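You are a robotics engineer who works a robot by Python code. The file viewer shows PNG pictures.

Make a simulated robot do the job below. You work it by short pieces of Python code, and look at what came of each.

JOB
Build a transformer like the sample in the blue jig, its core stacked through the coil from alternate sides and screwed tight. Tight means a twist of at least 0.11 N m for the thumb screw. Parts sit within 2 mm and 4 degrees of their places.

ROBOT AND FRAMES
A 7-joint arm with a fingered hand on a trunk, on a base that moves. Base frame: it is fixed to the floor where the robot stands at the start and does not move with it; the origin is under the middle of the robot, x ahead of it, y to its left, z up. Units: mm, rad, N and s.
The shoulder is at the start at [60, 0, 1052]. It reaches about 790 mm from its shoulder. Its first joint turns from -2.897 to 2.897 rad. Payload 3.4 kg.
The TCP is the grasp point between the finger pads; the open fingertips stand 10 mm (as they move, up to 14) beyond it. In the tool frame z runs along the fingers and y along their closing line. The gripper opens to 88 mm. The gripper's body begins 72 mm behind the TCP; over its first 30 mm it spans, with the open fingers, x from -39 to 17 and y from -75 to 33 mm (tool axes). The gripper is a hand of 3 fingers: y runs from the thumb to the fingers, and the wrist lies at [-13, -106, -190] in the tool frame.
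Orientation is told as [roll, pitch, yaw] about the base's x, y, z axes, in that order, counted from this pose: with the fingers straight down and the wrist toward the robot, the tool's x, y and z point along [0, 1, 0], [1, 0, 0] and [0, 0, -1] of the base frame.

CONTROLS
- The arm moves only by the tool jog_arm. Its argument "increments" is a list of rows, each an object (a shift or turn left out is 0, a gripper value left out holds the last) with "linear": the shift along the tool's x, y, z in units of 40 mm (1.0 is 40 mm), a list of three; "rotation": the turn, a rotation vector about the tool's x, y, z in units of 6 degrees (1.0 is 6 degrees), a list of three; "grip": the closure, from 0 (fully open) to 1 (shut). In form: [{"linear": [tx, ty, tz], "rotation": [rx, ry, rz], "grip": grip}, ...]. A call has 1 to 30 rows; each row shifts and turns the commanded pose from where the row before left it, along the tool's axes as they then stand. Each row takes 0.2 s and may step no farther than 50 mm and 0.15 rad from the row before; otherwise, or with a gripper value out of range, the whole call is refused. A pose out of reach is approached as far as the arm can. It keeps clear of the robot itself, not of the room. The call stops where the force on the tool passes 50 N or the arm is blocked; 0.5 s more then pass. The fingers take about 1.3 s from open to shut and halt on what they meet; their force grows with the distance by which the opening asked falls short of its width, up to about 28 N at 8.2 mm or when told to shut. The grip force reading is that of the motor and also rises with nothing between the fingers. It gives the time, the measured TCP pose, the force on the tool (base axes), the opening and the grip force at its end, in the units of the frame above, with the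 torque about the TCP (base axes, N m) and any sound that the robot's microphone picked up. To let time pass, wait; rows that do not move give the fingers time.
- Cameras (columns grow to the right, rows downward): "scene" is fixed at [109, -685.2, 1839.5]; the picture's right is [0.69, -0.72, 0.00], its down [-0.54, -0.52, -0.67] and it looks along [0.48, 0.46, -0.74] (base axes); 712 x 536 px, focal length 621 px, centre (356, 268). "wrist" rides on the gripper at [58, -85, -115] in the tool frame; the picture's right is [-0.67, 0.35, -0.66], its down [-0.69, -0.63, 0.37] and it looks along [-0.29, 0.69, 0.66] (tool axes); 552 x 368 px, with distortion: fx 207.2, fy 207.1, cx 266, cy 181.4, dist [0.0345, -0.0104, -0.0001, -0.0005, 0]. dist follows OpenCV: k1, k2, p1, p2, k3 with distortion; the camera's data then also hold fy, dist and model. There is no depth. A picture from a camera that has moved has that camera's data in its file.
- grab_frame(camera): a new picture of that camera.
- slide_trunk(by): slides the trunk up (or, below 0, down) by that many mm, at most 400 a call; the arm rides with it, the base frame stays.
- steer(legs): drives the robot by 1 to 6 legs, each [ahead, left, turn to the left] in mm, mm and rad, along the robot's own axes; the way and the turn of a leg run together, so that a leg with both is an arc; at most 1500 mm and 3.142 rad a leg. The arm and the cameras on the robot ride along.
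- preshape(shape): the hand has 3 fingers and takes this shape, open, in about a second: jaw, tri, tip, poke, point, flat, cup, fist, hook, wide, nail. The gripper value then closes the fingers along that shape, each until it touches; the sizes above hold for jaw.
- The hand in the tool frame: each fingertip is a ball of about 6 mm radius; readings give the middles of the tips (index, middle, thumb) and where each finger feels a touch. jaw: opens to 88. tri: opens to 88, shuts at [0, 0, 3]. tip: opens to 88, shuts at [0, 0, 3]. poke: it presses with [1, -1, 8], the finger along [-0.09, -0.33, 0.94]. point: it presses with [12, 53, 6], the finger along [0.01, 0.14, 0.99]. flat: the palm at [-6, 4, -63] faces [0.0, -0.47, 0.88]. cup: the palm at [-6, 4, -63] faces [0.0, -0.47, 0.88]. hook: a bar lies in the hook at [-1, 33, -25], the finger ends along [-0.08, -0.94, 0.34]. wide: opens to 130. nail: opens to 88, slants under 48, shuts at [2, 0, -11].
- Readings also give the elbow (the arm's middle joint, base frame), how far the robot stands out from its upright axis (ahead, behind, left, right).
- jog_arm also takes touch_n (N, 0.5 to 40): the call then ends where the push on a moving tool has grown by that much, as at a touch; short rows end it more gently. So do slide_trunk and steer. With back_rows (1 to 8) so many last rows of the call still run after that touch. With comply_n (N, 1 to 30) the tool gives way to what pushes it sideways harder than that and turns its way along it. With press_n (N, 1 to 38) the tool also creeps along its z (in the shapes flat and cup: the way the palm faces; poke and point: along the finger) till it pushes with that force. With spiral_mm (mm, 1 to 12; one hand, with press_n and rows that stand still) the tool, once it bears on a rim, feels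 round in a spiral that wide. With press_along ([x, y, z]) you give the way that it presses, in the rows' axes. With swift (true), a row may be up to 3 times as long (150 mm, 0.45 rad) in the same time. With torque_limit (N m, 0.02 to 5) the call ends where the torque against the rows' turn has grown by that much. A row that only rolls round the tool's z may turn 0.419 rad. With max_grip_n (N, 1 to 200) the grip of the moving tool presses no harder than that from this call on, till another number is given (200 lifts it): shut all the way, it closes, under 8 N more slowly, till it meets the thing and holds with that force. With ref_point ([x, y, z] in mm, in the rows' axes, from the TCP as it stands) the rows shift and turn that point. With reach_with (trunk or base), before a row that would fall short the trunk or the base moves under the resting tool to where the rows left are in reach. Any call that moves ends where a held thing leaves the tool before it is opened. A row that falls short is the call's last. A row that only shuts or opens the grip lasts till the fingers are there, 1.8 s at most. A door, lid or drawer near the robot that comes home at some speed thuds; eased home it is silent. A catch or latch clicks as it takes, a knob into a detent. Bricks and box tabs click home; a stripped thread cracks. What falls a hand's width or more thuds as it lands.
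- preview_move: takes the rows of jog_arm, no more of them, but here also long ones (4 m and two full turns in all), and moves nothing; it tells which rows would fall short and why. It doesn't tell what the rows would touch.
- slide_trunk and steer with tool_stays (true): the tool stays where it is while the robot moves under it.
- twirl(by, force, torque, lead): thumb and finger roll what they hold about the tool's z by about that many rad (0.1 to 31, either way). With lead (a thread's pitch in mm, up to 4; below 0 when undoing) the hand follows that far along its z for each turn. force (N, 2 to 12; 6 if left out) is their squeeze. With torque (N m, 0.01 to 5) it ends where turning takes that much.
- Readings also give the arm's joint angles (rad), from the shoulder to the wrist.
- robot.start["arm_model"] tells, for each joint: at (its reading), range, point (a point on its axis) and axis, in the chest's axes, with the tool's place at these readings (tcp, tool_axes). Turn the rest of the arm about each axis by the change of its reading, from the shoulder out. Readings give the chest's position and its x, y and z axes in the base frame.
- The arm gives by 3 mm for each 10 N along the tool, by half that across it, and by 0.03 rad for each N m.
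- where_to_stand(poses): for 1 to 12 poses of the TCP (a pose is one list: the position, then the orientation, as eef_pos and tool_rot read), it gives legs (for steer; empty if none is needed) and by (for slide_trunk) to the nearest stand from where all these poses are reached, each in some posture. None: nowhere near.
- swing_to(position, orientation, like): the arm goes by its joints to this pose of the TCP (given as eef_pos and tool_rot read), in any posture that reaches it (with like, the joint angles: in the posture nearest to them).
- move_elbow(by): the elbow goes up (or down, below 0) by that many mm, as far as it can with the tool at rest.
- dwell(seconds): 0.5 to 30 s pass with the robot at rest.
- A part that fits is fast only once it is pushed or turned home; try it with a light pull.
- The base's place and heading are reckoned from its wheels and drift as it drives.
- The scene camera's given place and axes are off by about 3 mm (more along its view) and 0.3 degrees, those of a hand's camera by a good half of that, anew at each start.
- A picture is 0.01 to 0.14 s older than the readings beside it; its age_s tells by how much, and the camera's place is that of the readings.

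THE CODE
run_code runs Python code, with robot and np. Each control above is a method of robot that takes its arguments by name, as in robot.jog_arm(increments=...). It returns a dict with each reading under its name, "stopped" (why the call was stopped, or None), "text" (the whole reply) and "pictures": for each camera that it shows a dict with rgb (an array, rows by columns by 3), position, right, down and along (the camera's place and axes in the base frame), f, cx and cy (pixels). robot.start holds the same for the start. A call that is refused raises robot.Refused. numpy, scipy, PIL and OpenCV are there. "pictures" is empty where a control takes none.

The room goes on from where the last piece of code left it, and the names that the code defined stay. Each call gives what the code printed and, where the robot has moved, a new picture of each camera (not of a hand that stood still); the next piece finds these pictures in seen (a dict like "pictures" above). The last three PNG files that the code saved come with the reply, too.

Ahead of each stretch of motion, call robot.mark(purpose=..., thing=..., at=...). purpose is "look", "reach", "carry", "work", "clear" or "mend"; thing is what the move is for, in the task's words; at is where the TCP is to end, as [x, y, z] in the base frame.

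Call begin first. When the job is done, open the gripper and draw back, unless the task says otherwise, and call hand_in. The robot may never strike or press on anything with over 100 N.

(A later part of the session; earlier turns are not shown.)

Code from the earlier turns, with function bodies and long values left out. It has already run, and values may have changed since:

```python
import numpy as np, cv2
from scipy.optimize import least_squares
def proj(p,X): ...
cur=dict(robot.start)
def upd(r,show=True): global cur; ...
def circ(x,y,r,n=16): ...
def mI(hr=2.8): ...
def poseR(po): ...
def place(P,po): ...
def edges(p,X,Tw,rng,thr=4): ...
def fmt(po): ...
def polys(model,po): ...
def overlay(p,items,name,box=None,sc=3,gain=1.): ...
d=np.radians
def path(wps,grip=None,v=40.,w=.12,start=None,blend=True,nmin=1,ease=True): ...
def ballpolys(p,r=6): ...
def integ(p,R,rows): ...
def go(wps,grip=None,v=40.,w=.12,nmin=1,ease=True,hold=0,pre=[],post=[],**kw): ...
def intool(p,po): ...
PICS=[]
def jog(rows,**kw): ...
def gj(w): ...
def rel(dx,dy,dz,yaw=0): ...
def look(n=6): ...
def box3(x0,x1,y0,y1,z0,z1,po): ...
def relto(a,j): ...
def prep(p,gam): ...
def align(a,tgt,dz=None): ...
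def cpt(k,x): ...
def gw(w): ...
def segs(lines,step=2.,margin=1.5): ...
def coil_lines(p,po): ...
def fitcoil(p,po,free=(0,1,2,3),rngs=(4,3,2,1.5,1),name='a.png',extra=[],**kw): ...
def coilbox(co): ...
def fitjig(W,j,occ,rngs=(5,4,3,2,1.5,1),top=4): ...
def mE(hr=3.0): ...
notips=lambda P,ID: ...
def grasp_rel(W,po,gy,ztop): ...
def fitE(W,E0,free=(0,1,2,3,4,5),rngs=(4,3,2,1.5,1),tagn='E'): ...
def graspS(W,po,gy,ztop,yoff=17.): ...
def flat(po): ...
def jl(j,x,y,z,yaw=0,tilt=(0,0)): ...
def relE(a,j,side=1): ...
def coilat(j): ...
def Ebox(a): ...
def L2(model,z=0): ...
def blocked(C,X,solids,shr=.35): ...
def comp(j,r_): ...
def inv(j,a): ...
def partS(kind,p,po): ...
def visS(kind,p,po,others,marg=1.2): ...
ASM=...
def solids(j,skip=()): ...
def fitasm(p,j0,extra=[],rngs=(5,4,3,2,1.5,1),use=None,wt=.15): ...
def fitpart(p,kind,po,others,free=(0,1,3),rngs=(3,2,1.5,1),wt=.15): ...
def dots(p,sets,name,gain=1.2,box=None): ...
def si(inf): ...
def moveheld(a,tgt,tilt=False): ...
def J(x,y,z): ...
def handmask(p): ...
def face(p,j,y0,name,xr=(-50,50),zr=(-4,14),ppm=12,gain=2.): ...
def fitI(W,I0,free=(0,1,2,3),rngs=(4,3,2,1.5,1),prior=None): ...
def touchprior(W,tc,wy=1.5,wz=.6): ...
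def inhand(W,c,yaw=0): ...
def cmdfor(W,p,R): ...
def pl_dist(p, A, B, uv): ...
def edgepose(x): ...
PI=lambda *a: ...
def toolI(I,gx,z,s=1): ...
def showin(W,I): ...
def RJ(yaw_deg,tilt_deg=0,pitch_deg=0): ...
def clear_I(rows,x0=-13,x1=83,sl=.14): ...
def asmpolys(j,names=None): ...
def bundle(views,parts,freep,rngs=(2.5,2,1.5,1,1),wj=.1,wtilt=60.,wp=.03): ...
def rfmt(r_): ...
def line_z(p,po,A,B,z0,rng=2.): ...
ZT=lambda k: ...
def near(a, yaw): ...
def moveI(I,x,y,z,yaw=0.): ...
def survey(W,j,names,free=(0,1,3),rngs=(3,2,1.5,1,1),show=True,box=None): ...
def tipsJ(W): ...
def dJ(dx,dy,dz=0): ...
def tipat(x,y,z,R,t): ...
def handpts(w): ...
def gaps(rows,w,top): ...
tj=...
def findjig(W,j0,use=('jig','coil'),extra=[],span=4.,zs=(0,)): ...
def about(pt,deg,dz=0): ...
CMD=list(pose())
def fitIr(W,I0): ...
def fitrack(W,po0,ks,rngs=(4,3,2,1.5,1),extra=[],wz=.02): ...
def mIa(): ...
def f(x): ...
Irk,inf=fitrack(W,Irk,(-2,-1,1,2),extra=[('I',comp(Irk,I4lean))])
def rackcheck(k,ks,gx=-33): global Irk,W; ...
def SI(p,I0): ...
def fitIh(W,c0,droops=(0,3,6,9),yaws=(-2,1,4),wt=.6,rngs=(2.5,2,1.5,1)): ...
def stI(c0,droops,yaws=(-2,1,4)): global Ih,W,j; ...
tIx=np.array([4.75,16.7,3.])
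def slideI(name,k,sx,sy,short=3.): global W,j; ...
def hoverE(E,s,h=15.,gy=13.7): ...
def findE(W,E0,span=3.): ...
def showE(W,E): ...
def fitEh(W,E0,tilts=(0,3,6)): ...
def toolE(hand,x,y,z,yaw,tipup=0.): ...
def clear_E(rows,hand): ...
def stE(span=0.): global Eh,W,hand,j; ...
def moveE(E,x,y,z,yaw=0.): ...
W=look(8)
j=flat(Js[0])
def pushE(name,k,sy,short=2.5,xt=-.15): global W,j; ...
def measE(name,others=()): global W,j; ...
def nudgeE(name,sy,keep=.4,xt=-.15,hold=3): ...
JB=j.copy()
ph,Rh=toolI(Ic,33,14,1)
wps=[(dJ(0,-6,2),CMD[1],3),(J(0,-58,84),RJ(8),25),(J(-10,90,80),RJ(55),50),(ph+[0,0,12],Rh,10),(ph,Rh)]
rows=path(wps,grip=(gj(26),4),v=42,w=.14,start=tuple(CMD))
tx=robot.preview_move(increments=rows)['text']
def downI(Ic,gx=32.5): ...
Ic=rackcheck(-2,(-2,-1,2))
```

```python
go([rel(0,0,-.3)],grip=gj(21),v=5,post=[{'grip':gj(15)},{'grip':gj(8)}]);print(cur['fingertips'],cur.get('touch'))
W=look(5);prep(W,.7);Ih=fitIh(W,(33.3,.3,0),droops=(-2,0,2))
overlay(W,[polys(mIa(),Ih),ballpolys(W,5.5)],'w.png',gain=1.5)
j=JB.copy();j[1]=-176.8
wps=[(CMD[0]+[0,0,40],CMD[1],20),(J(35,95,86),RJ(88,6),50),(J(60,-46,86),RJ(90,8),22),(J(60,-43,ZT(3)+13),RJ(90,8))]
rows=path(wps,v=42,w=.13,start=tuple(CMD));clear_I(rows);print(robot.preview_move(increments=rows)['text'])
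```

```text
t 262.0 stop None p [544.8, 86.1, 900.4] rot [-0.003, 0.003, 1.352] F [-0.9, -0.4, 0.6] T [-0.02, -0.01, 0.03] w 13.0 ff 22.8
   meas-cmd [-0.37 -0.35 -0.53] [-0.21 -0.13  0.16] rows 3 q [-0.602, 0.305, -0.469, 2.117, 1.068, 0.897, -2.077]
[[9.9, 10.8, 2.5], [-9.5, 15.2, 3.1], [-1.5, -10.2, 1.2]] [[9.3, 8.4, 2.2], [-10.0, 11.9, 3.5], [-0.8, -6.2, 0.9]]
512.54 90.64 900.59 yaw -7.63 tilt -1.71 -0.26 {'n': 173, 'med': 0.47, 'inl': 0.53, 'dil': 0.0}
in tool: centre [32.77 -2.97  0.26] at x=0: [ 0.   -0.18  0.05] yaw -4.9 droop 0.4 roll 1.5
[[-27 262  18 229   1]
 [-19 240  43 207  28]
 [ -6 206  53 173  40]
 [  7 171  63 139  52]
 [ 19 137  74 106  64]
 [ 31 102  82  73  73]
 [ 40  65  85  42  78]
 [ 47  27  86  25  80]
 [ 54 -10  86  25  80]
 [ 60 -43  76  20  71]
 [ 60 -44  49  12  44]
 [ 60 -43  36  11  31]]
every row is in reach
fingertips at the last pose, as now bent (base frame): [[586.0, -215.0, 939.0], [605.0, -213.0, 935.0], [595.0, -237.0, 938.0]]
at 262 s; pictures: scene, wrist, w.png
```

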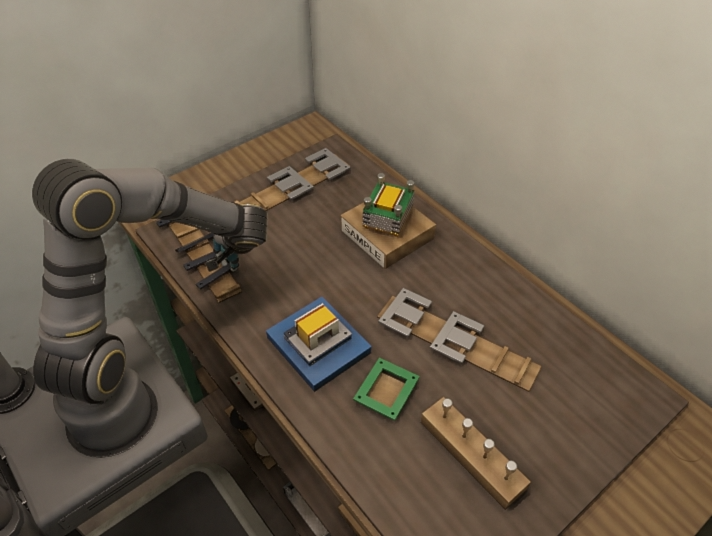

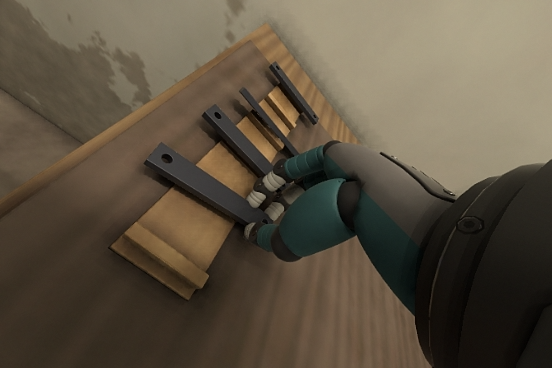

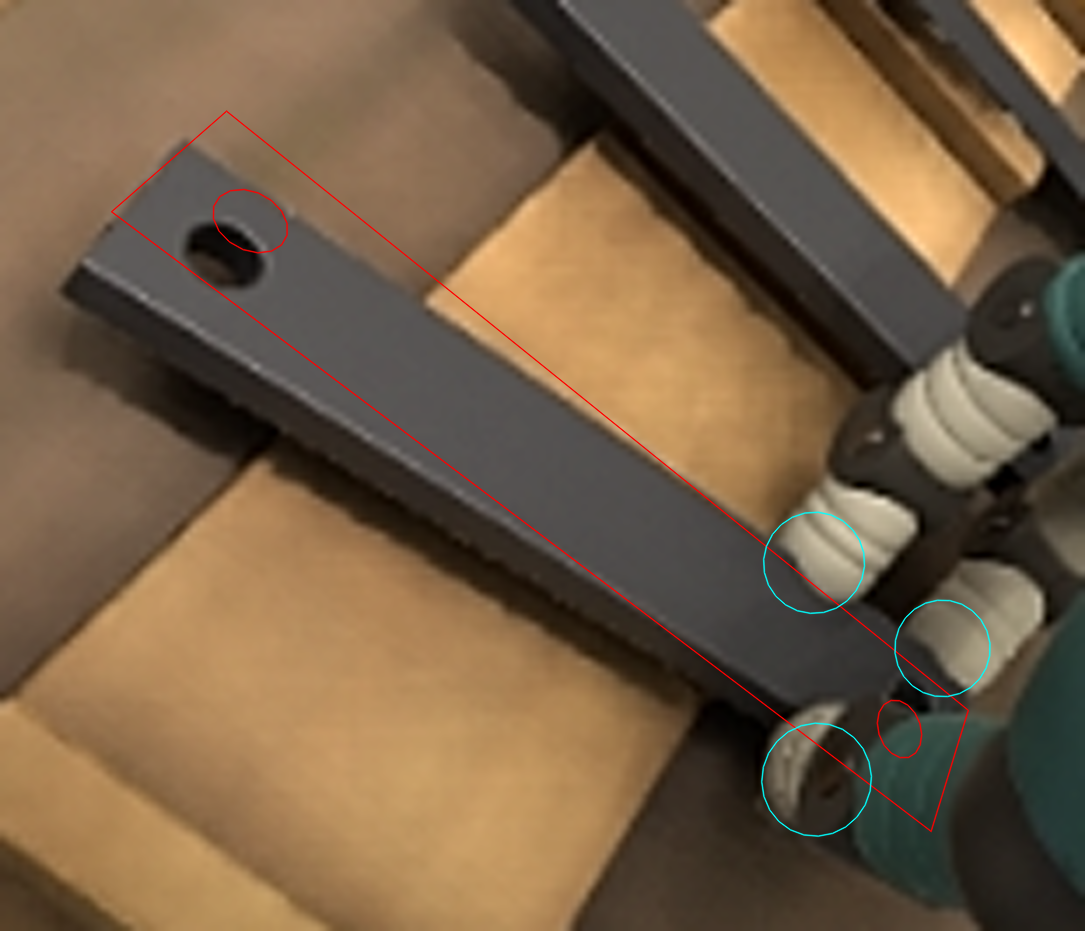

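```python
Ih=fitIh(W,(33.3,1.5,-.5),droops=(-2,0,2),yaws=(-8,-11,-14))
robot.mark(purpose='carry',thing='I lamination',at=[float(a) for a in J(60,-32,ZT(3))])
go([(CMD[0]+[0,0,20],CMD[1])],v=10);print(cur['fingertips'],cur.get('touch'))
W=look(5);prep(W,.7);Ih=fitIh(W,(33.3,1.5,-.5),droops=(0,3,6),yaws=(-5,-8,-11,-14,-18))
overlay(W,[polys(mIa(),Ih),ballpolys(W,5.5)],'w.png',gain=1.5)
```

```text
512.57 88.63 902.53 yaw -1.13 tilt -1.12 1.01 {'n': 244, 'med': 0.082, 'inl': 0.97, 'dil': 0.0}
in tool: centre [32.29 -4.93 -1.67] at x=0: [ 0.    1.56 -1.04] yaw -11.4 droop -1.1 roll 1.0
t 263.2 stop None p [546.2, 87.0, 919.3] rot [-0.003, 0.003, 1.352] F [-1.0, 0.1, -0.8] T [-0.01, -0.03, 0.02] w 13.9 ff 20.7
   meas-cmd [ 1.03  0.55 -1.63] [-0.21 -0.13  0.16] rows 4 q [-0.616, 0.253, -0.48, 2.103, 1.004, 0.916, -2.002]
[[3.9, 13.2, 2.7], [-8.3, 12.1, 1.8], [2.4, -9.3, 0.8]] [[5.0, 10.8, 2.7], [-8.6, 7.8, 1.8], [2.8, -5.8, 2.4]]
513.20 92.41 917.23 yaw -8.77 tilt -4.63 -6.16 {'n': 143, 'med': 0.43, 'inl': 0.54, 'dil': 0.0}
in tool: centre [32.51 -1.13  3.61] at x=0: [ 0.    1.   -0.18] yaw -3.7 droop 6.6 roll 3.4
at 263 s; pictures: scene, wrist, w.png
```

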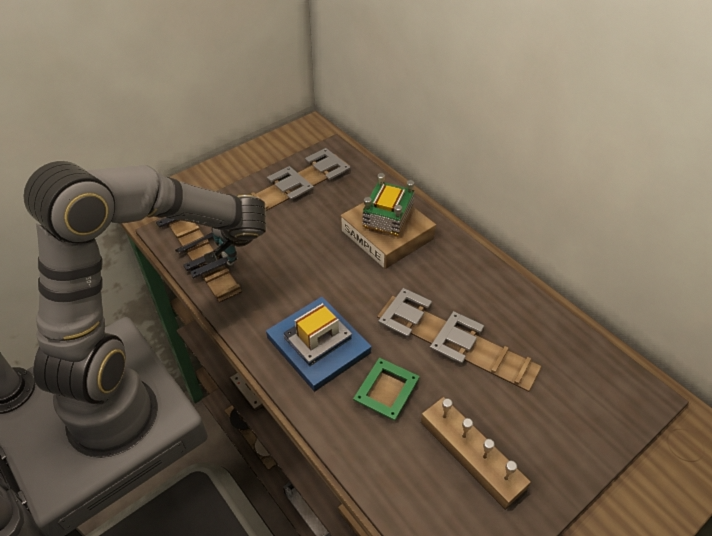

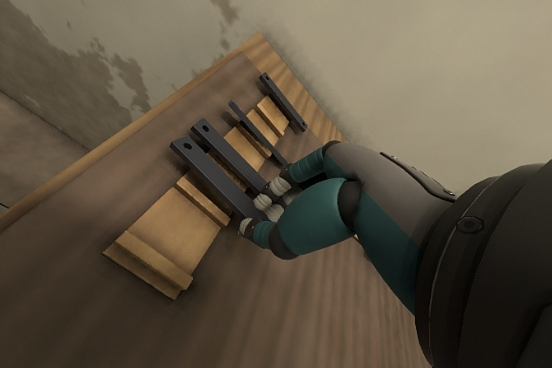

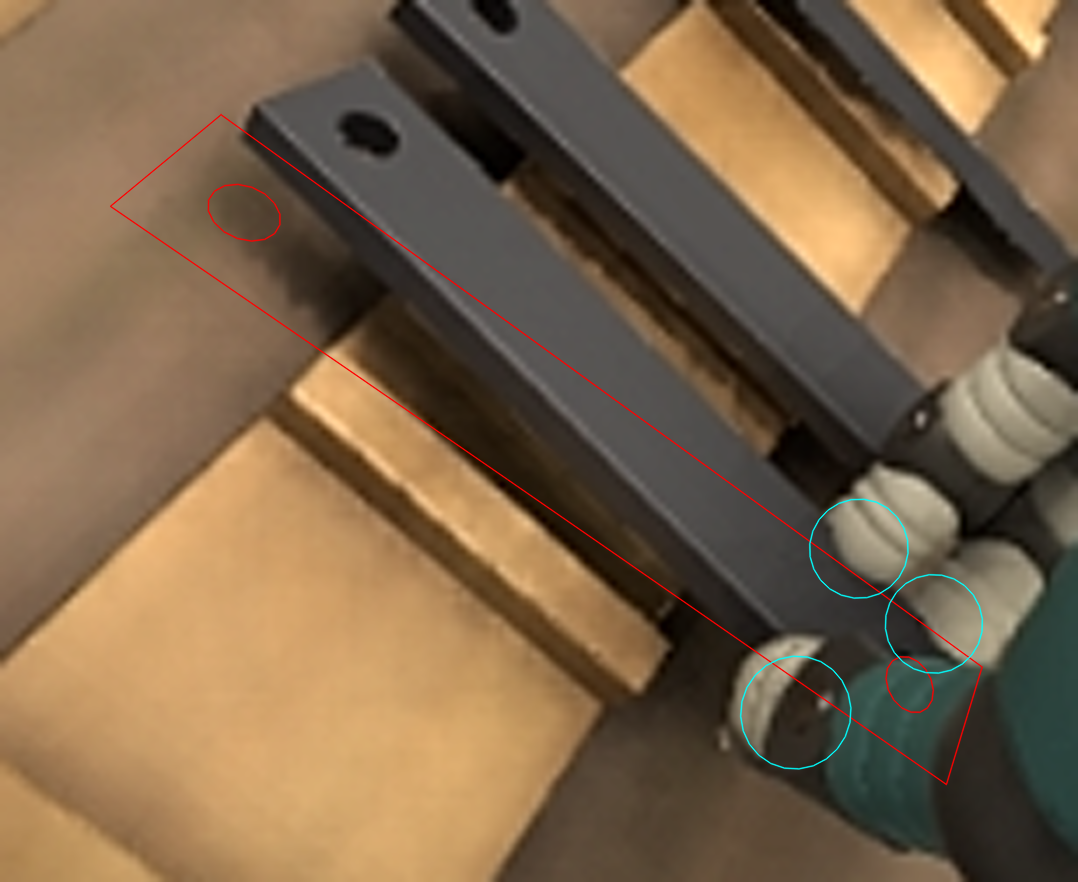

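```python
Ih=fitIh(W,(33.3,1.5,-.3),droops=(0,3,6,10),yaws=(7,10,13,16))
overlay(W,[polys(mIa(),Ih),ballpolys(W,5.5)],'w.png',gain=1.5)
print(((box3(-48,48,-8,8,-6,0,Ih)-Irk[:3])@poseR(Irk)).round(1))
r=upd(robot.dwell(seconds=.5));print(cur['fingertips'],cur.get('touch'))
W=look(5);prep(W,.7);Ih=fitIh(W,(33.3,1.5,-.3),droops=(3,7,11),yaws=(-12,-8,-4,0,4,8,12,16))
```

```text
515.38 101.89 915.33 yaw -23.55 tilt -5.47 -9.38 {'n': 247, 'med': 0.129, 'inl': 0.91, 'dil': 0.0}
in tool: centre [32.45  8.61  5.47] at x=0: [ 0.    2.09 -0.7 ] yaw 11.3 droop 10.6 roll 1.0
[[ -45.8  -90.8   -0.3]
 [  46.7 -108.9   17.7]
 [  49.9  -93.2   17.3]
 [ -42.7  -75.1   -0.6]
 [ -46.9  -90.5    5.6]
 [  45.7 -108.5   23.5]
 [  48.8  -92.8   23.2]
 [ -43.8  -74.8    5.3]]
t 263.7 stop None p [546.3, 87.1, 919.4] rot [-0.003, 0.003, 1.352] F [-0.6, 0.0, -0.6] T [-0.01, -0.08, -0.03] w 14.0 ff 21.0
[[3.9, 13.2, 2.7], [-8.7, 12.6, 2.2], [1.7, -10.0, 0.6]] [[4.5, 10.9, 2.8], [-9.2, 9.1, 1.4], [1.9, -5.3, 1.3]]
515.05 100.29 915.23 yaw -20.55 tilt -4.99 -9.84 {'n': 247, 'med': 0.084, 'inl': 0.94, 'dil': 0.0}
in tool: centre [32.43  6.98  5.56] at x=0: [ 0.    2.23 -0.66] yaw 8.3 droop 10.7 roll 1.0
at 264 s; pictures: scene, wrist, w.png
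```

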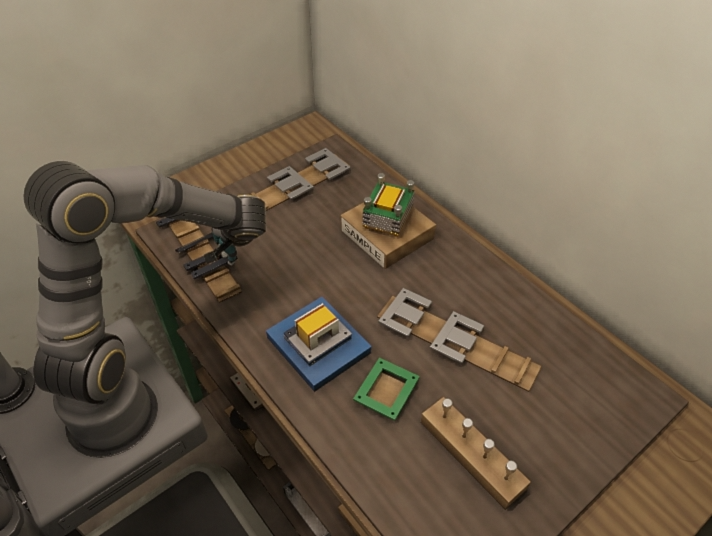

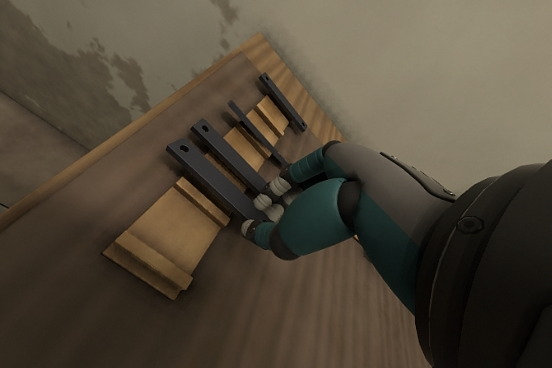

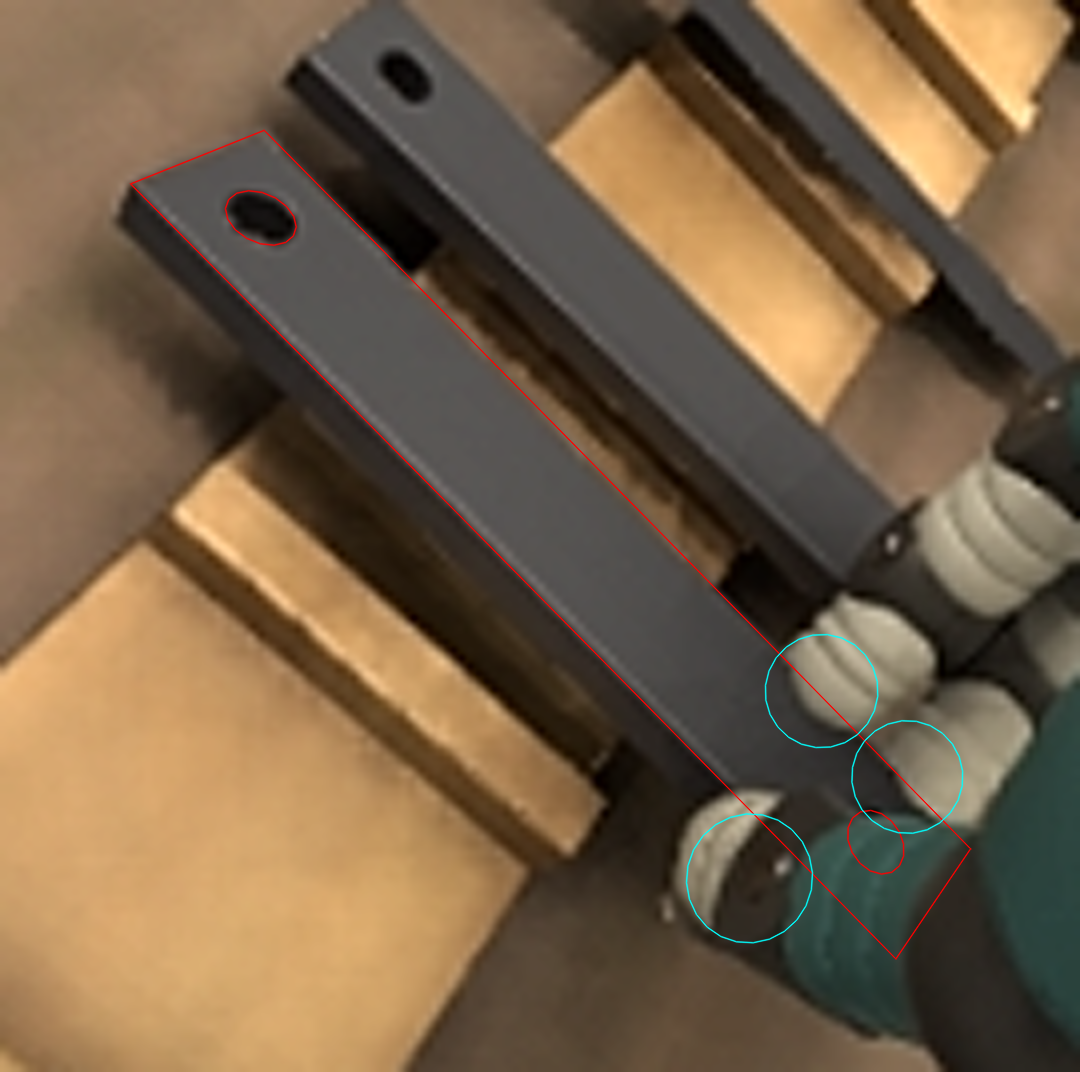

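```python
wps=[(CMD[0]+[0,0,22],CMD[1],15),(J(35,100,90),RJ(88,10),50),(J(60,-58,90),RJ(90,11),25),(J(60,-54,ZT(3)+16),RJ(90,11))]
go(wps,v=42,w=.13,hold=1);print(cur['fingertips'],cur.get('touch'))
W=look(6);prep(W,.7);Ih=fitIh(W,(32.8,1.5,-.3),droops=(10,13,16),yaws=(-12,-8,-4,0,4,8,12))
prep(W,1.);j=flat(findjig(W,j,use=None,extra=[('I',Ih)],span=2.));print(relto(Ih,j))
overlay(W,[polys(mIa(),Ih),asmpolys(j)],'w.png',gain=1.3)
```

```text
t 266.8 stop None p [595.0, -238.4, 944.0] rot [0.186, -0.001, 1.448] F [-0.1, -0.3, -1.8] T [0.02, 0.04, 0.01] w 14.4 ff 22.1
   meas-cmd [ 2.47 -0.56  0.95] [ 0.01 -0.35  0.1 ] rows 13 q [0.239, 0.993, -0.569, 0.923, 0.88, 1.878, -2.187]
[[5.1, 13.2, 2.7], [-8.8, 14.5, 2.5], [-0.7, -9.1, 0.9]] [[3.9, 10.7, 2.4], [-9.6, 9.5, 1.6], [-0.5, -6.0, 1.3]]
561.58 -231.24 943.87 yaw -7.92 tilt -2.17 -0.16 {'n': 243, 'med': 0.07, 'inl': 0.9, 'dil': 0.0}
in tool: centre [31.13  2.75  5.06] at x=0: [ 0.    2.27 -1.09] yaw 0.9 droop 11.2 roll 2.0
jig 537.67 -174.66 903.77 yaw -6.99 {'n': 537, 'med': 0.139, 'inl': 0.86}
dx 30.61 dy -53.25 dz 40.11 dyaw -0.94 tilt -2.17 -0.16
at 267 s; pictures: scene, wrist, w.png
```

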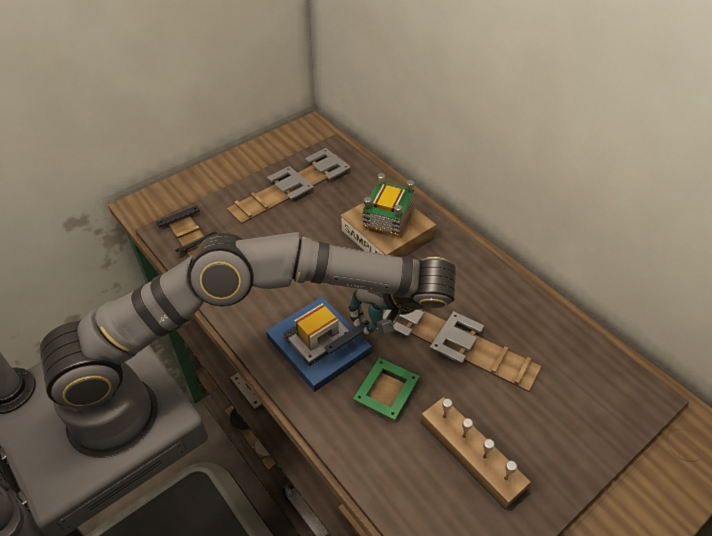

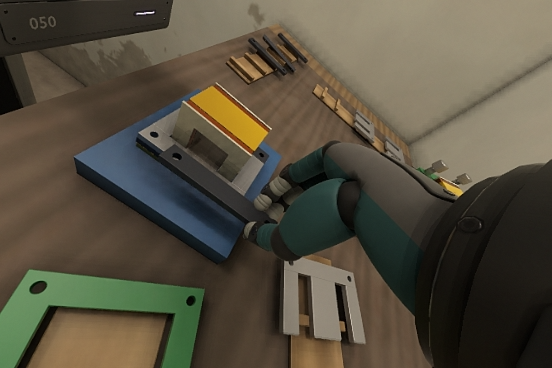

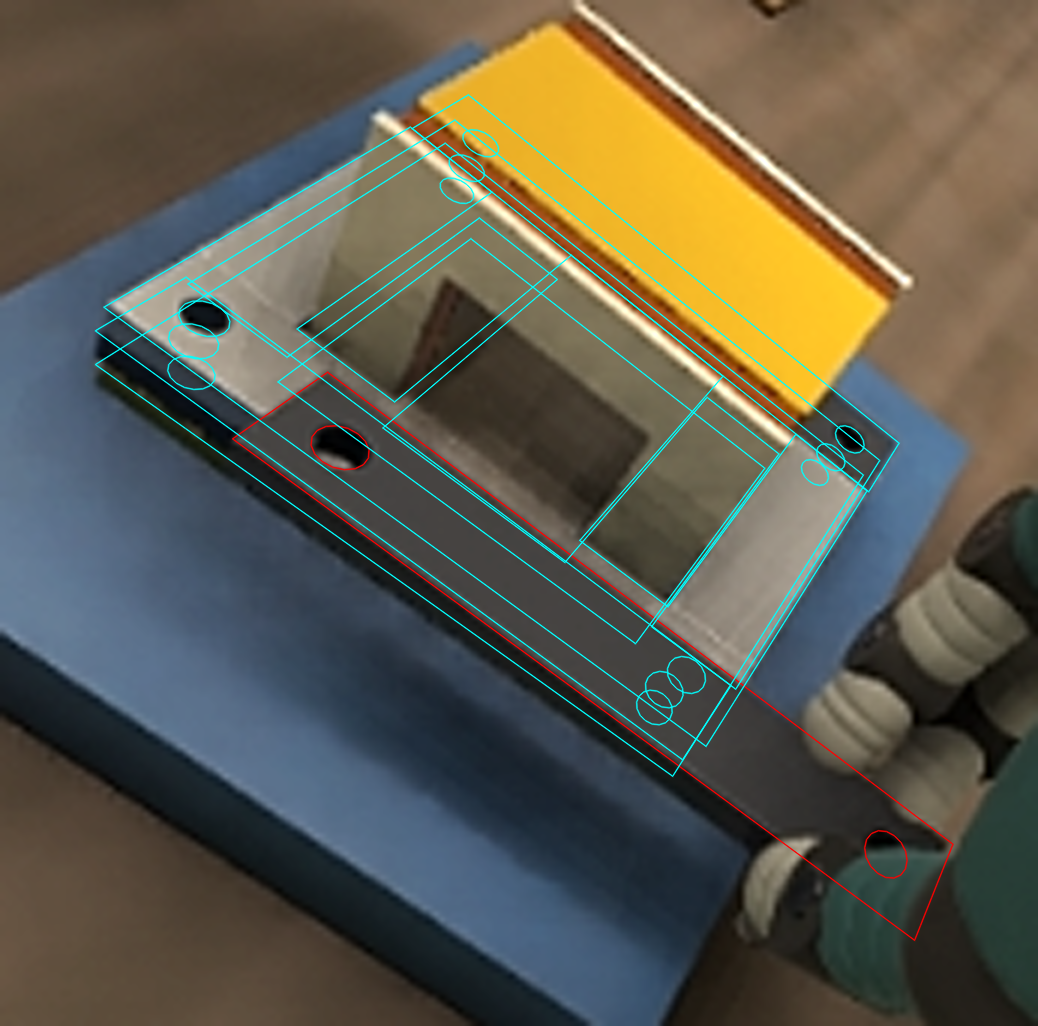

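```python
p,R=moveI(Ih,28.0,-32.8,ZT(3)+1.2)
go([(p+poseR(j)@[0,-3,5],R,5),(p,R)],v=7,touch_n=4,hold=1)
stI((31.3,2,-.8),(10,12,14),yaws=(-4,-1,2,5))
```

```text
t 268.5 stop None p [593.3, -217.6, 927.4] rot [0.197, -0.03, 1.464] F [0.3, 0.2, 0.0] T [0.0, -0.01, 0.03] w 14.3 ff 21.4
   meas-cmd [ 0.78 -0.92  0.79] [-0.43 -0.1   0.08] rows 7 q [0.176, 0.99, -0.593, 1.021, 0.908, 1.848, -2.231]
561.79 -210.06 929.13 yaw -8.09 tilt 0.21 2.51 {'n': 236, 'med': 0.084, 'inl': 0.91, 'dil': 0.0}
in tool: centre [31.13  3.41  3.76] at x=0: [ 0.    2.25 -1.09] yaw 2.1 droop 8.9 roll 1.5
jig 539.50 -173.86 904.13 yaw -7.08 {'n': 475, 'med': 0.167, 'inl': 0.79}
dx 26.58 dy -33.18 dz 25.00 dyaw -1.01 tilt 0.21 2.51 index [ 52.1 -22.8  21.2] [[3.6, 10.1, 3.5], [-10.3, 10.4, 1.7], [-0.8, -5.9, 0.9]]
at 269 s; pictures: scene, wrist, w.png
```

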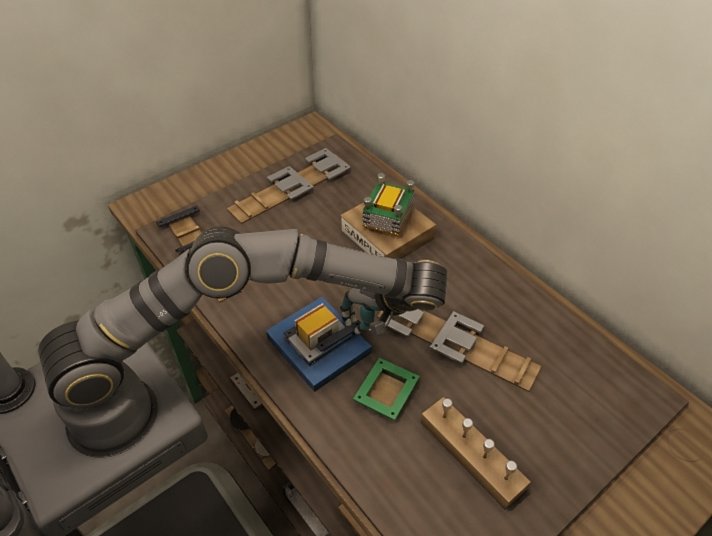

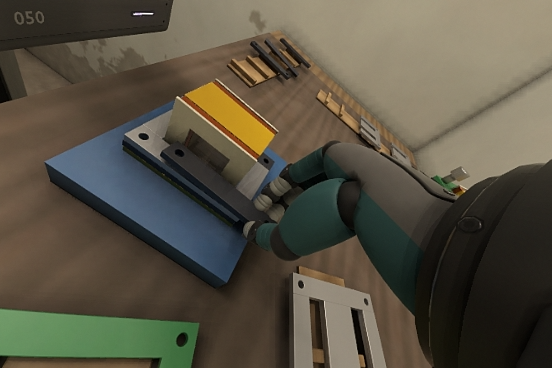

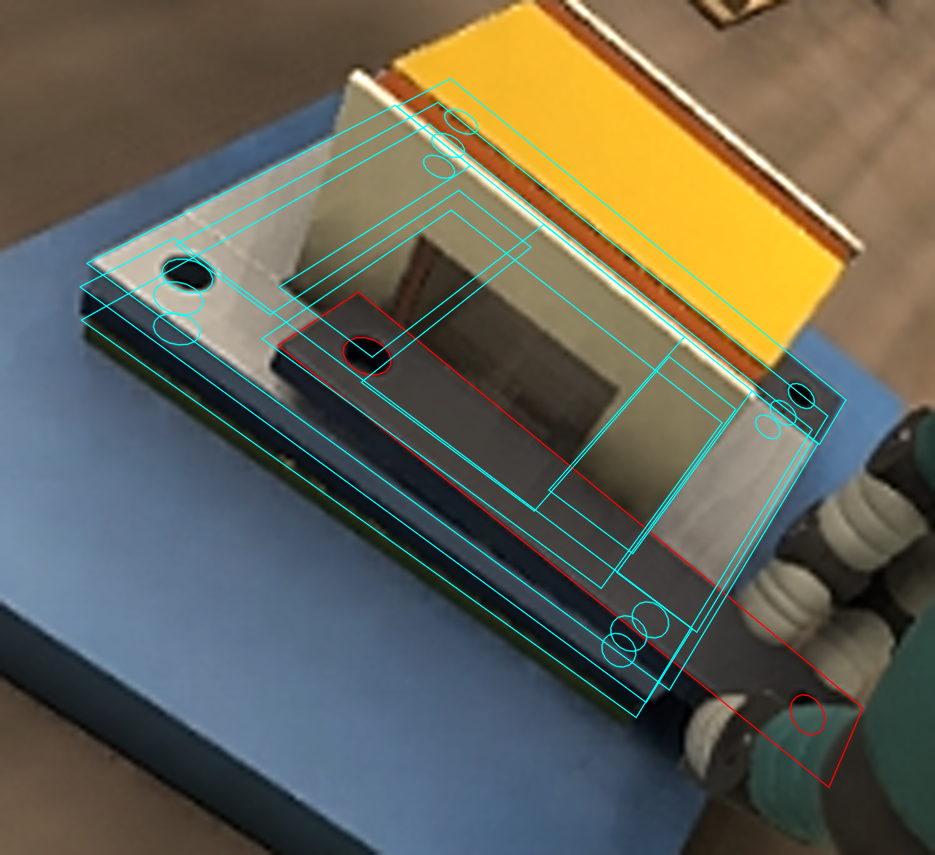

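```python
t=jl(j,29.,-32.3,0);t[2]=Ih[2]-1.2;t[3]=near(Ih,j[3]+d(-.1))
go([moveheld(Ih,t)],v=2,ease=False,post=[{},{},{'grip':gj(23)}])
ASM['I3']=('I',np.array([29.,-32.3,ZT(3),0,0,0]))
W=look(8);j=flat(survey(W,j,['I3','E2','I2']));print(cur['fingertips'],tj(W,tIx))
```

```text
t 270.7 stop None p [597.3, -216.7, 924.4] rot [0.196, -0.031, 1.48] F [0.3, 0.2, -0.2] T [0.0, 0.0, -0.01] w 23.7 ff 0.1
   meas-cmd [ 2.17 -1.08 -1.01] [-0.37 -0.17  0.08] rows 5 q [0.175, 1.0, -0.588, 1.005, 0.904, 1.852, -2.232]
jig 540.05 -174.77 904.87 yaw -7.06 tilt -0.05 0.04
  I3 dx 27.67 dy -31.89 dz 22.80 dyaw 2.01 (95, 0.08)
  E2 dx -0.40 dy 0.49 dz 16.80 dyaw 0.18 (70, 0.07)
  I2 dx 0.08 dy 31.10 dz 16.80 dyaw 0.82 (40, 0.09)
[[5.1, 16.8, 2.6], [-9.2, 17.0, 2.9], [0.3, -17.4, 2.1]] [ 53.89 -17.19  19.05]
at 271 s; pictures: scene, wrist, w.png
```

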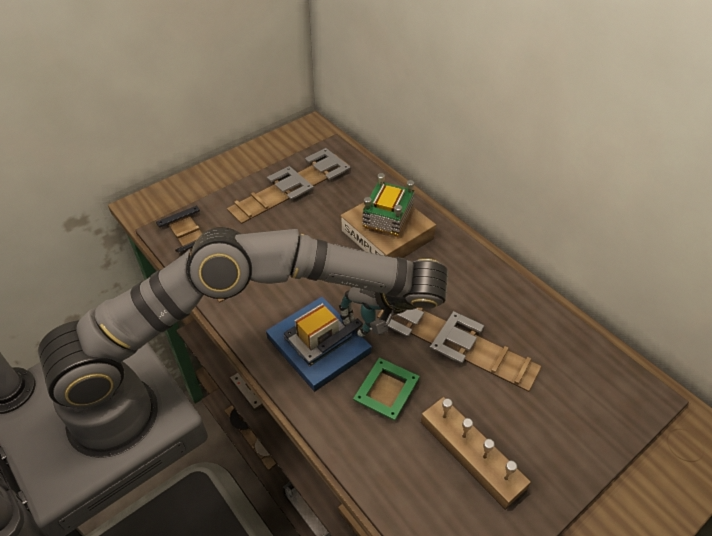

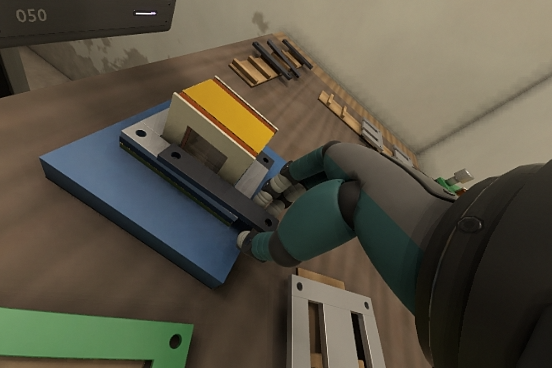

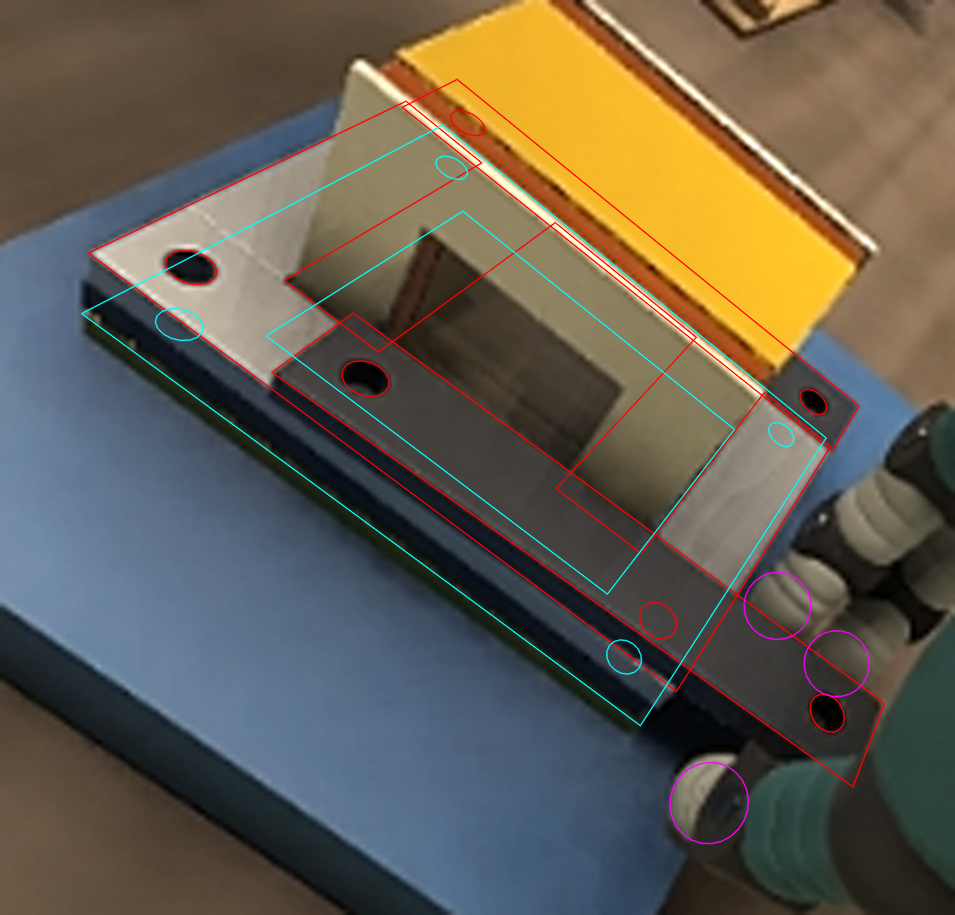

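```python
def holes(W,j,items,show=True):
    """items: (label,x,y,z) in the jig; returns fitted x,y of each hole at that z"""
    out={}
    for lab,x,y,z in items:
        po=comp(j,np.array([x,y,z,0,0,0.]));P=circ(0,0,3.05);P=np.c_[P,np.zeros(len(P))];T_=np.c_[-P[:,1],P[:,0],P[:,2]]/3.05
        m=~blocked(W['position'],place(P,po)+[0,0,.3],[o for o in solids(j) if o[0]=='coil'],shr=-.6)
        if m.sum()<10: continue
        P,T_=P[m],T_[m];c=np.zeros(3)
        for rng in(2.5,1.5,1.):
            Pc=P*(1+c[2]/3.05)+[c[0],c[1],0];e,n,ok,w=edges(W,place(Pc,po),T_@poseR(po).T,rng,3)
            if ok.sum()<8: break
            c=least_squares(lambda a:np.r_[((proj(W,place(P*(1+a[2]/3.05)+[a[0],a[1],0],po))-e)*n).sum(1)[ok],1.*a[2]],c,loss='soft_l1',f_scale=.2).x
        else:
            out[lab]=(x+c[0],y+c[1]);v=poseR(j).T@(po[:3]-W['position'])
            if show: print('  %s x %.2f y %.2f r %.2f n %d | per mm of z: %.2f %.2f'%(lab,x+c[0],y+c[1],3.05+c[2],ok.sum(),v[0]/v[2],v[1]/v[2]))
    return out
def jigonly(W,j,use=('jig','coil'),wtilt=100.):
    prep(W,1.);Js,Rl,st=bundle([(W,j,list(ASM),[])],ASM,{n:(0,1,3) for n in ASM if n not in use},rngs=(2,1.5,1),wtilt=wtilt,wp=.3);return Js[0]
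it=[('E2-',-40,-32,ZT(2)),('E2+',40,-32,ZT(2)),('I2-',-40,32,ZT(2)),('I2+',40,32,ZT(2))]
for P_ in PICS[-14:]:
    L=(P_['tp']-j[:3])@poseR(j)
    if np.abs(L[:2]).max()<70 and P_ is not None and (L[1]<-44 or L[0]>50):
        prep(P_,1.);j_,inf=fitasm(P_,j,use=('jig','coil'));j_=jigonly(P_,j_);print(L.round(0),fmt(j_));holes(P_,j_,it)
```

```text
[ -0. -52.  15.] 539.69 -176.11 905.65 yaw -7.04 tilt 0.13 0.14
  E2- x -39.97 y -30.54 r 2.91 n 12 | per mm of z: -0.38 0.38
  I2- x -39.82 y 31.90 r 3.25 n 16 | per mm of z: -0.38 -0.19
[ -1. -49.  15.] 539.81 -176.31 904.81 yaw -7.03 tilt 0.13 0.18
  E2- x -40.26 y -32.40 r 3.14 n 16 | per mm of z: -0.38 0.41
  I2- x -39.84 y 31.94 r 3.26 n 16 | per mm of z: -0.38 -0.15
  I2+ x 40.32 y 31.84 r 3.02 n 16 | per mm of z: -1.09 -0.15
[ -2. -48.  15.] 539.89 -175.60 904.79 yaw -7.03 tilt 0.13 0.06
  E2- x -40.39 y -31.94 r 3.13 n 15 | per mm of z: -0.38 0.42
  I2- x -39.86 y 31.91 r 3.27 n 16 | per mm of z: -0.38 -0.14
  I2+ x 40.27 y 31.94 r 2.96 n 16 | per mm of z: -1.09 -0.14
[ -2. -48.  15.] 539.56 -175.71 904.69 yaw -7.09 tilt 0.10 0.10
  E2- x -40.46 y -31.56 r 3.15 n 15 | per mm of z: -0.38 0.43
  I2- x -39.83 y 32.19 r 3.26 n 16 | per mm of z: -0.38 -0.14
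  I2+ x 40.27 y 32.03 r 2.95 n 16 | per mm of z: -1.08 -0.14
[ 60. -56.  38.] 537.79 -174.74 903.83 yaw -6.97 tilt -0.01 0.06
  E2- x -40.46 y -31.66 r 2.96 n 16 | per mm of z: 0.45 -0.75
  I2+ x 40.18 y 31.92 r 2.84 n 16 | per mm of z: -0.09 -1.18
[ 57. -35.  22.] 539.59 -173.92 904.13 yaw -7.05 tilt -0.07 0.07
  E2- x -40.53 y -31.56 r 3.06 n 16 | per mm of z: 0.51 -0.74
  I2+ x 40.19 y 32.03 r 2.81 n 16 | per mm of z: -0.12 -1.24
[ 60. -34.  21.] 540.05 -174.78 904.86 yaw -7.06 tilt -0.06 0.05
  E2- x -40.38 y -31.70 r 3.08 n 16 | per mm of z: 0.54 -0.74
  I2+ x 40.14 y 32.01 r 2.88 n 16 | per mm of z: -0.09 -1.25
at 271 s; pictures: none, as the robot has not moved
```

```python
keep=dict(ASM)
def hist(idx,present,items,j0):
    global ASM
    ASM={n:keep[n] for n in present}
    for i in idx:
        P_=PICS[i];prep(P_,1.);j_=findjig(P_,j0,span=2.);j_=jigonly(P_,j_);print(i,((P_['tp']-j_[:3])@poseR(j_)).round(0));holes(P_,j_,items)
    ASM=keep
print([(i,P['tp'].round(0).astype(int).tolist()) for i,P in enumerate(PICS)][30:])
```

```text
[(30, [740, -462, 902]), (31, [740, -462, 902]), (32, [756, -455, 914]), (33, [755, -455, 898]), (34, [755, -455, 898]), (35, [755, -455, 908]), (36, [755, -455, 908]), (37, [563, -113, 922]), (38, [557, -145, 921]), (39, [557, -145, 918]), (40, [583, -130, 916]), (41, [582, -137, 916]), (42, [581, -140, 916]), (43, [498, 42, 917]), (44, [499, 43, 893]), (45, [499, 43, 893]), (46, [499, 43, 902]), (47, [499, 43, 906]), (48, [503, 45, 894]), (49, [517, 45, 930]), (50, [517, 45, 930]), (51, [509, 31, 920]), (52, [466, 37, 905]), (53, [452, 46, 905]), (54, [499, 51, 914]), (55, [501, 51, 903]), (56, [501, 51, 923]), (57, [591, -226, 932]), (58, [593, -221, 918]), (59, [596, -217, 917]), (60, [596, -217, 917]), (61, [604, -234, 914]),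 (62, [591, -233, 915]), (63, [591, -233, 915]), (64, [499, -221, 914]), (65, [500, -216, 914]), (66, [500, -216, 914]), (67, [500, -219, 914]), (68, [500, -219, 914]), (69, [594, -239, 913]), (70, [591, -238, 912]), (71, [591, -238, 914]), (72, [492, -216, 913]), (73, [492, -216, 913]), (74, [492, -211, 914]), (75, [493, -220, 914]), (76, [497, -221, 914]), (77, [498, -221, 914]), (78, [498, -221, 914]), (79, [547, -114, 917]), (80, [548, -114, 917]), (81, [546, -127, 914]), (82, [545, -129, 914]), (83, [545, -129, 915]), (84, [548, 198, 942]), (85, [503, 196, 914]), (86, [500, 194, 899]), (87, [500, 194, 899]), (88, [500, 194, 896]), (89, [512, 244, 915]), (90, [512, 245, 901]), (91, [512, 244, 901]), (92, [485, -128, 934]), (93, [481, -136, 925]), (94, [482, -137, 923]), (95, [483, -120, 920]), (96, [487, -120, 920]), (97, [535, -113, 922]), (98, [538, -122, 922]), (99, [702, 222, 918]), (100, [704, 222, 900]), (101, [704, 222, 915]), (102, [547, -251, 930]), (103, [551, -217, 926]), (104, [551, -214, 926]), (105, [533, -227, 920]), (106, [533, -223, 920]), (107, [533, -223, 920]), (108, [533, -222, 920]), (109, [543, 84, 915]), (110, [545, 86, 901]), (111, [545, 86, 901]), (112, [545, 86, 921]), (113, [545, 86, 921]), (114, [593, -238, 943]), (115, [593, -217, 927]), (116, [595, -216, 925])]
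at 271 s; pictures: none, as the robot has not moved
```

```python
jA=np.array([538.5,-178,904,d(-6.95),0,0]);jBB=np.array([538.5,-176.5,905,d(-7.05),0,0])
hist([57,58,59,60],['jig','coil'],[('brass--',-40,-32,4.8)],jA)
hist([37,38],['jig','coil'],[('brass-+',-40,32,4.8),('brass--',-40,-32,4.8)][1:],jA)
hist([78,83,97,102],['jig','coil'],[('I1-',-40.7,-32,10.8),('I1+',39.3,-32,10.8)],jA)
hist([92,93,94],['jig','coil'],[('E1+',40,31.6,10.8)],jBB)
hist([83],['jig','coil'],[('E1-',-40,31.7,10.8)],jA)
hist([96],['jig','coil'],[('I2-',-40,32.2,16.8),('I2+',40,32.8,16.8)],jBB)
print(list(ASM))
```

```text
jig 537.28 -178.59 904.02 yaw -6.89 {'n': 384, 'med': 0.084, 'inl': 0.89}
57 [ 59. -40.  28.]
  brass-- x -40.44 y -32.27 r 3.06 n 16 | per mm of z: 0.41 -0.64
jig 538.65 -177.69 904.61 yaw -6.97 {'n': 376, 'med': 0.106, 'inl': 0.86}
58 [ 60. -36.  13.]
  brass-- x -40.41 y -32.23 r 3.02 n 16 | per mm of z: 0.49 -0.75
jig 539.56 -177.90 903.71 yaw -7.07 {'n': 372, 'med': 0.103, 'inl': 0.81}
59 [ 60. -32.  13.]
  brass-- x -40.52 y -32.17 r 3.06 n 16 | per mm of z: 0.49 -0.68
jig 539.59 -177.90 903.48 yaw -7.07 {'n': 374, 'med': 0.099, 'inl': 0.84}
60 [ 60. -32.  13.]
  brass-- x -40.50 y -32.22 r 3.06 n 16 | per mm of z: 0.49 -0.68
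jig 536.59 -178.40 903.77 yaw -6.92 {'n': 198, 'med': 0.171, 'inl': 0.8}
37 [18. 68. 18.]
jig 536.04 -178.28 903.57 yaw -6.84 {'n': 229, 'med': 0.112, 'inl': 0.85}
38 [16. 36. 17.]
  brass-- x -40.54 y -31.86 r 3.02 n 16 | per mm of z: -0.23 1.03
jig 539.39 -177.94 904.55 yaw -6.84 {'n': 186, 'med': 0.166, 'inl': 0.84}
78 [-36. -48.  10.]
  I1+ x 39.08 y -31.88 r 3.10 n 16 | per mm of z: -0.13 -0.87
jig 539.81 -179.42 904.95 yaw -6.83 {'n': 234, 'med': 0.094, 'inl': 0.92}
83 [-1. 51. 10.]
  I1- x -41.26 y -31.89 r 2.97 n 16 | per mm of z: -0.45 1.15
jig 540.32 -177.26 905.24 yaw -6.99 {'n': 257, 'med': 0.096, 'inl': 0.97}
97 [-13.  63.  17.]
  I1- x -41.25 y -32.15 r 2.86 n 16 | per mm of z: -0.47 1.37
jig 540.24 -177.63 904.28 yaw -7.11 {'n': 357, 'med': 0.32, 'inl': 0.63}
102 [ 16. -72.  27.]
  I1- x -41.19 y -31.95 r 3.37 n 16 | per mm of z: -0.21 0.08
  I1+ x 39.01 y -31.84 r 2.91 n 15 | per mm of z: -0.81 0.08
jig 537.30 -176.28 907.76 yaw -7.07 {'n': 394, 'med': 0.112, 'inl': 0.82}
92 [-58.  42.  27.]
  E1+ x 40.03 y 31.65 r 3.05 n 16 | per mm of z: -0.40 0.69
jig 537.42 -176.41 905.40 yaw -7.17 {'n': 371, 'med': 0.121, 'inl': 0.79}
93 [-60.  33.  20.]
  E1+ x 40.03 y 31.66 r 3.08 n 16 | per mm of z: -0.46 0.65
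jig 538.22 -176.17 905.52 yaw -7.17 {'n': 370, 'med': 0.143, 'inl': 0.78}
94 [-60.  32.  18.]
  E1+ x 39.95 y 31.70 r 3.05 n 16 | per mm of z: -0.47 0.66
jig 539.81 -179.42 904.95 yaw -6.83 {'n': 234, 'med': 0.094, 'inl': 0.92}
83 [-1. 51. 10.]
jig 538.50 -175.66 905.09 yaw -7.09 {'n': 369, 'med': 0.107, 'inl': 0.82}
96 [-57.  49.  15.]
  I2- x -39.87 y 32.14 r 2.97 n 16 | per mm of z: 0.18 0.85
  I2+ x 40.06 y 32.85 r 2.99 n 16 | per mm of z: -0.48 0.84
['jig', 'brass', 'coil', 'E1', 'I1', 'I2', 'E2', 'I3']
at 271 s; pictures: none, as the robot has not moved
```

```python
ASM['brass'][1][:2]=[-.45,-.1];ASM['I1'][1][[0,1,3]]=[-1.1,-31.9,0];ASM['E1'][1][[0,1,3]]=[0,-.33,0];ASM['I2'][1][[0,1,3]]=[.17,32.05,0];ASM['E2'][1][[0,1,3]]=[-.4,.35,np.pi]
XT,YT=-.45,-.1
def measI(name,rngs=(3,2,1.5,1,1)):
    global W,j
    W=look(8);j=flat(survey(W,j,[name],rngs=rngs));r_=ASM[name][1];c_,s_=np.cos(r_[3]),np.sin(r_[3])
    h=holes(W,j,[(name+'-+'[i],r_[0]+a*c_,r_[1]+a*s_,r_[2]) for i,a in enumerate((-40,40))]);print('index',tj(W,tIx),cur.get('touch'))
    if len(h)==2:
        (a,b_),(c_,e_)=h.values();r_[[0,1,3]]=[(a+c_)/2,(b_+e_)/2,np.arctan2(e_-b_,c_-a)];print('by holes',rfmt(r_))
def slideI(name,k,sx,sy,short=3.,out=33.7):
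    r_=ASM[name][1];t=tj(W,tIx);R=CMD[1];xe=r_[0]+sx*48;ye=r_[1]+sx*48*np.sin(r_[3]);o=sy*.4;zz=ZT(k)-6+2.0
    P=lambda x,y,z:dJ(x-t[0],y-t[1],z-t[2])
    robot.mark(purpose='work',thing='I lamination',at=[float(a) for a in P(sx*53+XT,sy*32,zz)])
    rows=path([(P(xe+sx*11.5,t[1]-sy*.5,t[2]),R,6),(P(xe+sx*11.5,ye+o,zz),R,3),(P(xe+sx*8.5,ye+o,zz),R)],v=13,start=tuple(CMD))
    st=integ(CMD[0],CMD[1],rows)[-1];x0=xe+sx*4.9;x1=XT+sx*(52.9+short);X=lambda f:x0+f*(x1-x0)
    rows+=path([(P(X(0),ye+o,zz),R,1),(P(X(.35),sy*out+o,zz),R,2),(P(X(.68),sy*out+o,zz),R,2),(P(x1,sy*32.4+YT+o,zz),R)],v=5,start=st)+[{},{}]
    jog(rows);r_[[0,1,3]]=[XT+sx*short,sy*32.1,0];measI(name)
slideI('I3',3,1,-1)
```

```text
t 274.1 stop None p [595.0, -232.2, 925.2] rot [0.196, -0.031, 1.48] F [-0.5, 0.0, -0.3] T [0.02, 0.01, -0.01] w 23.6 ff 0.1
   meas-cmd [ 0.26 -0.8   0.04] [-0.37 -0.17  0.08] rows 16 q [0.237, 1.04, -0.562, 0.915, 0.892, 1.883, -2.224]
jig 540.12 -173.52 904.56 yaw -7.12 tilt -0.01 0.03
  I3 dx 3.35 dy -32.93 dz 22.80 dyaw 0.51 (134, 0.11)
  I3- x -36.72 y -33.26 r 2.93 n 16 | per mm of z: 0.56 -0.90
  I3+ x 43.24 y -32.39 r 2.92 n 16 | per mm of z: -0.11 -0.91
index [ 55.58 -34.09  19.11] None
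by holes dx 3.26 dy -32.82 dz 22.80 dyaw 0.62
at 274 s; pictures: scene, wrist, w.png
```

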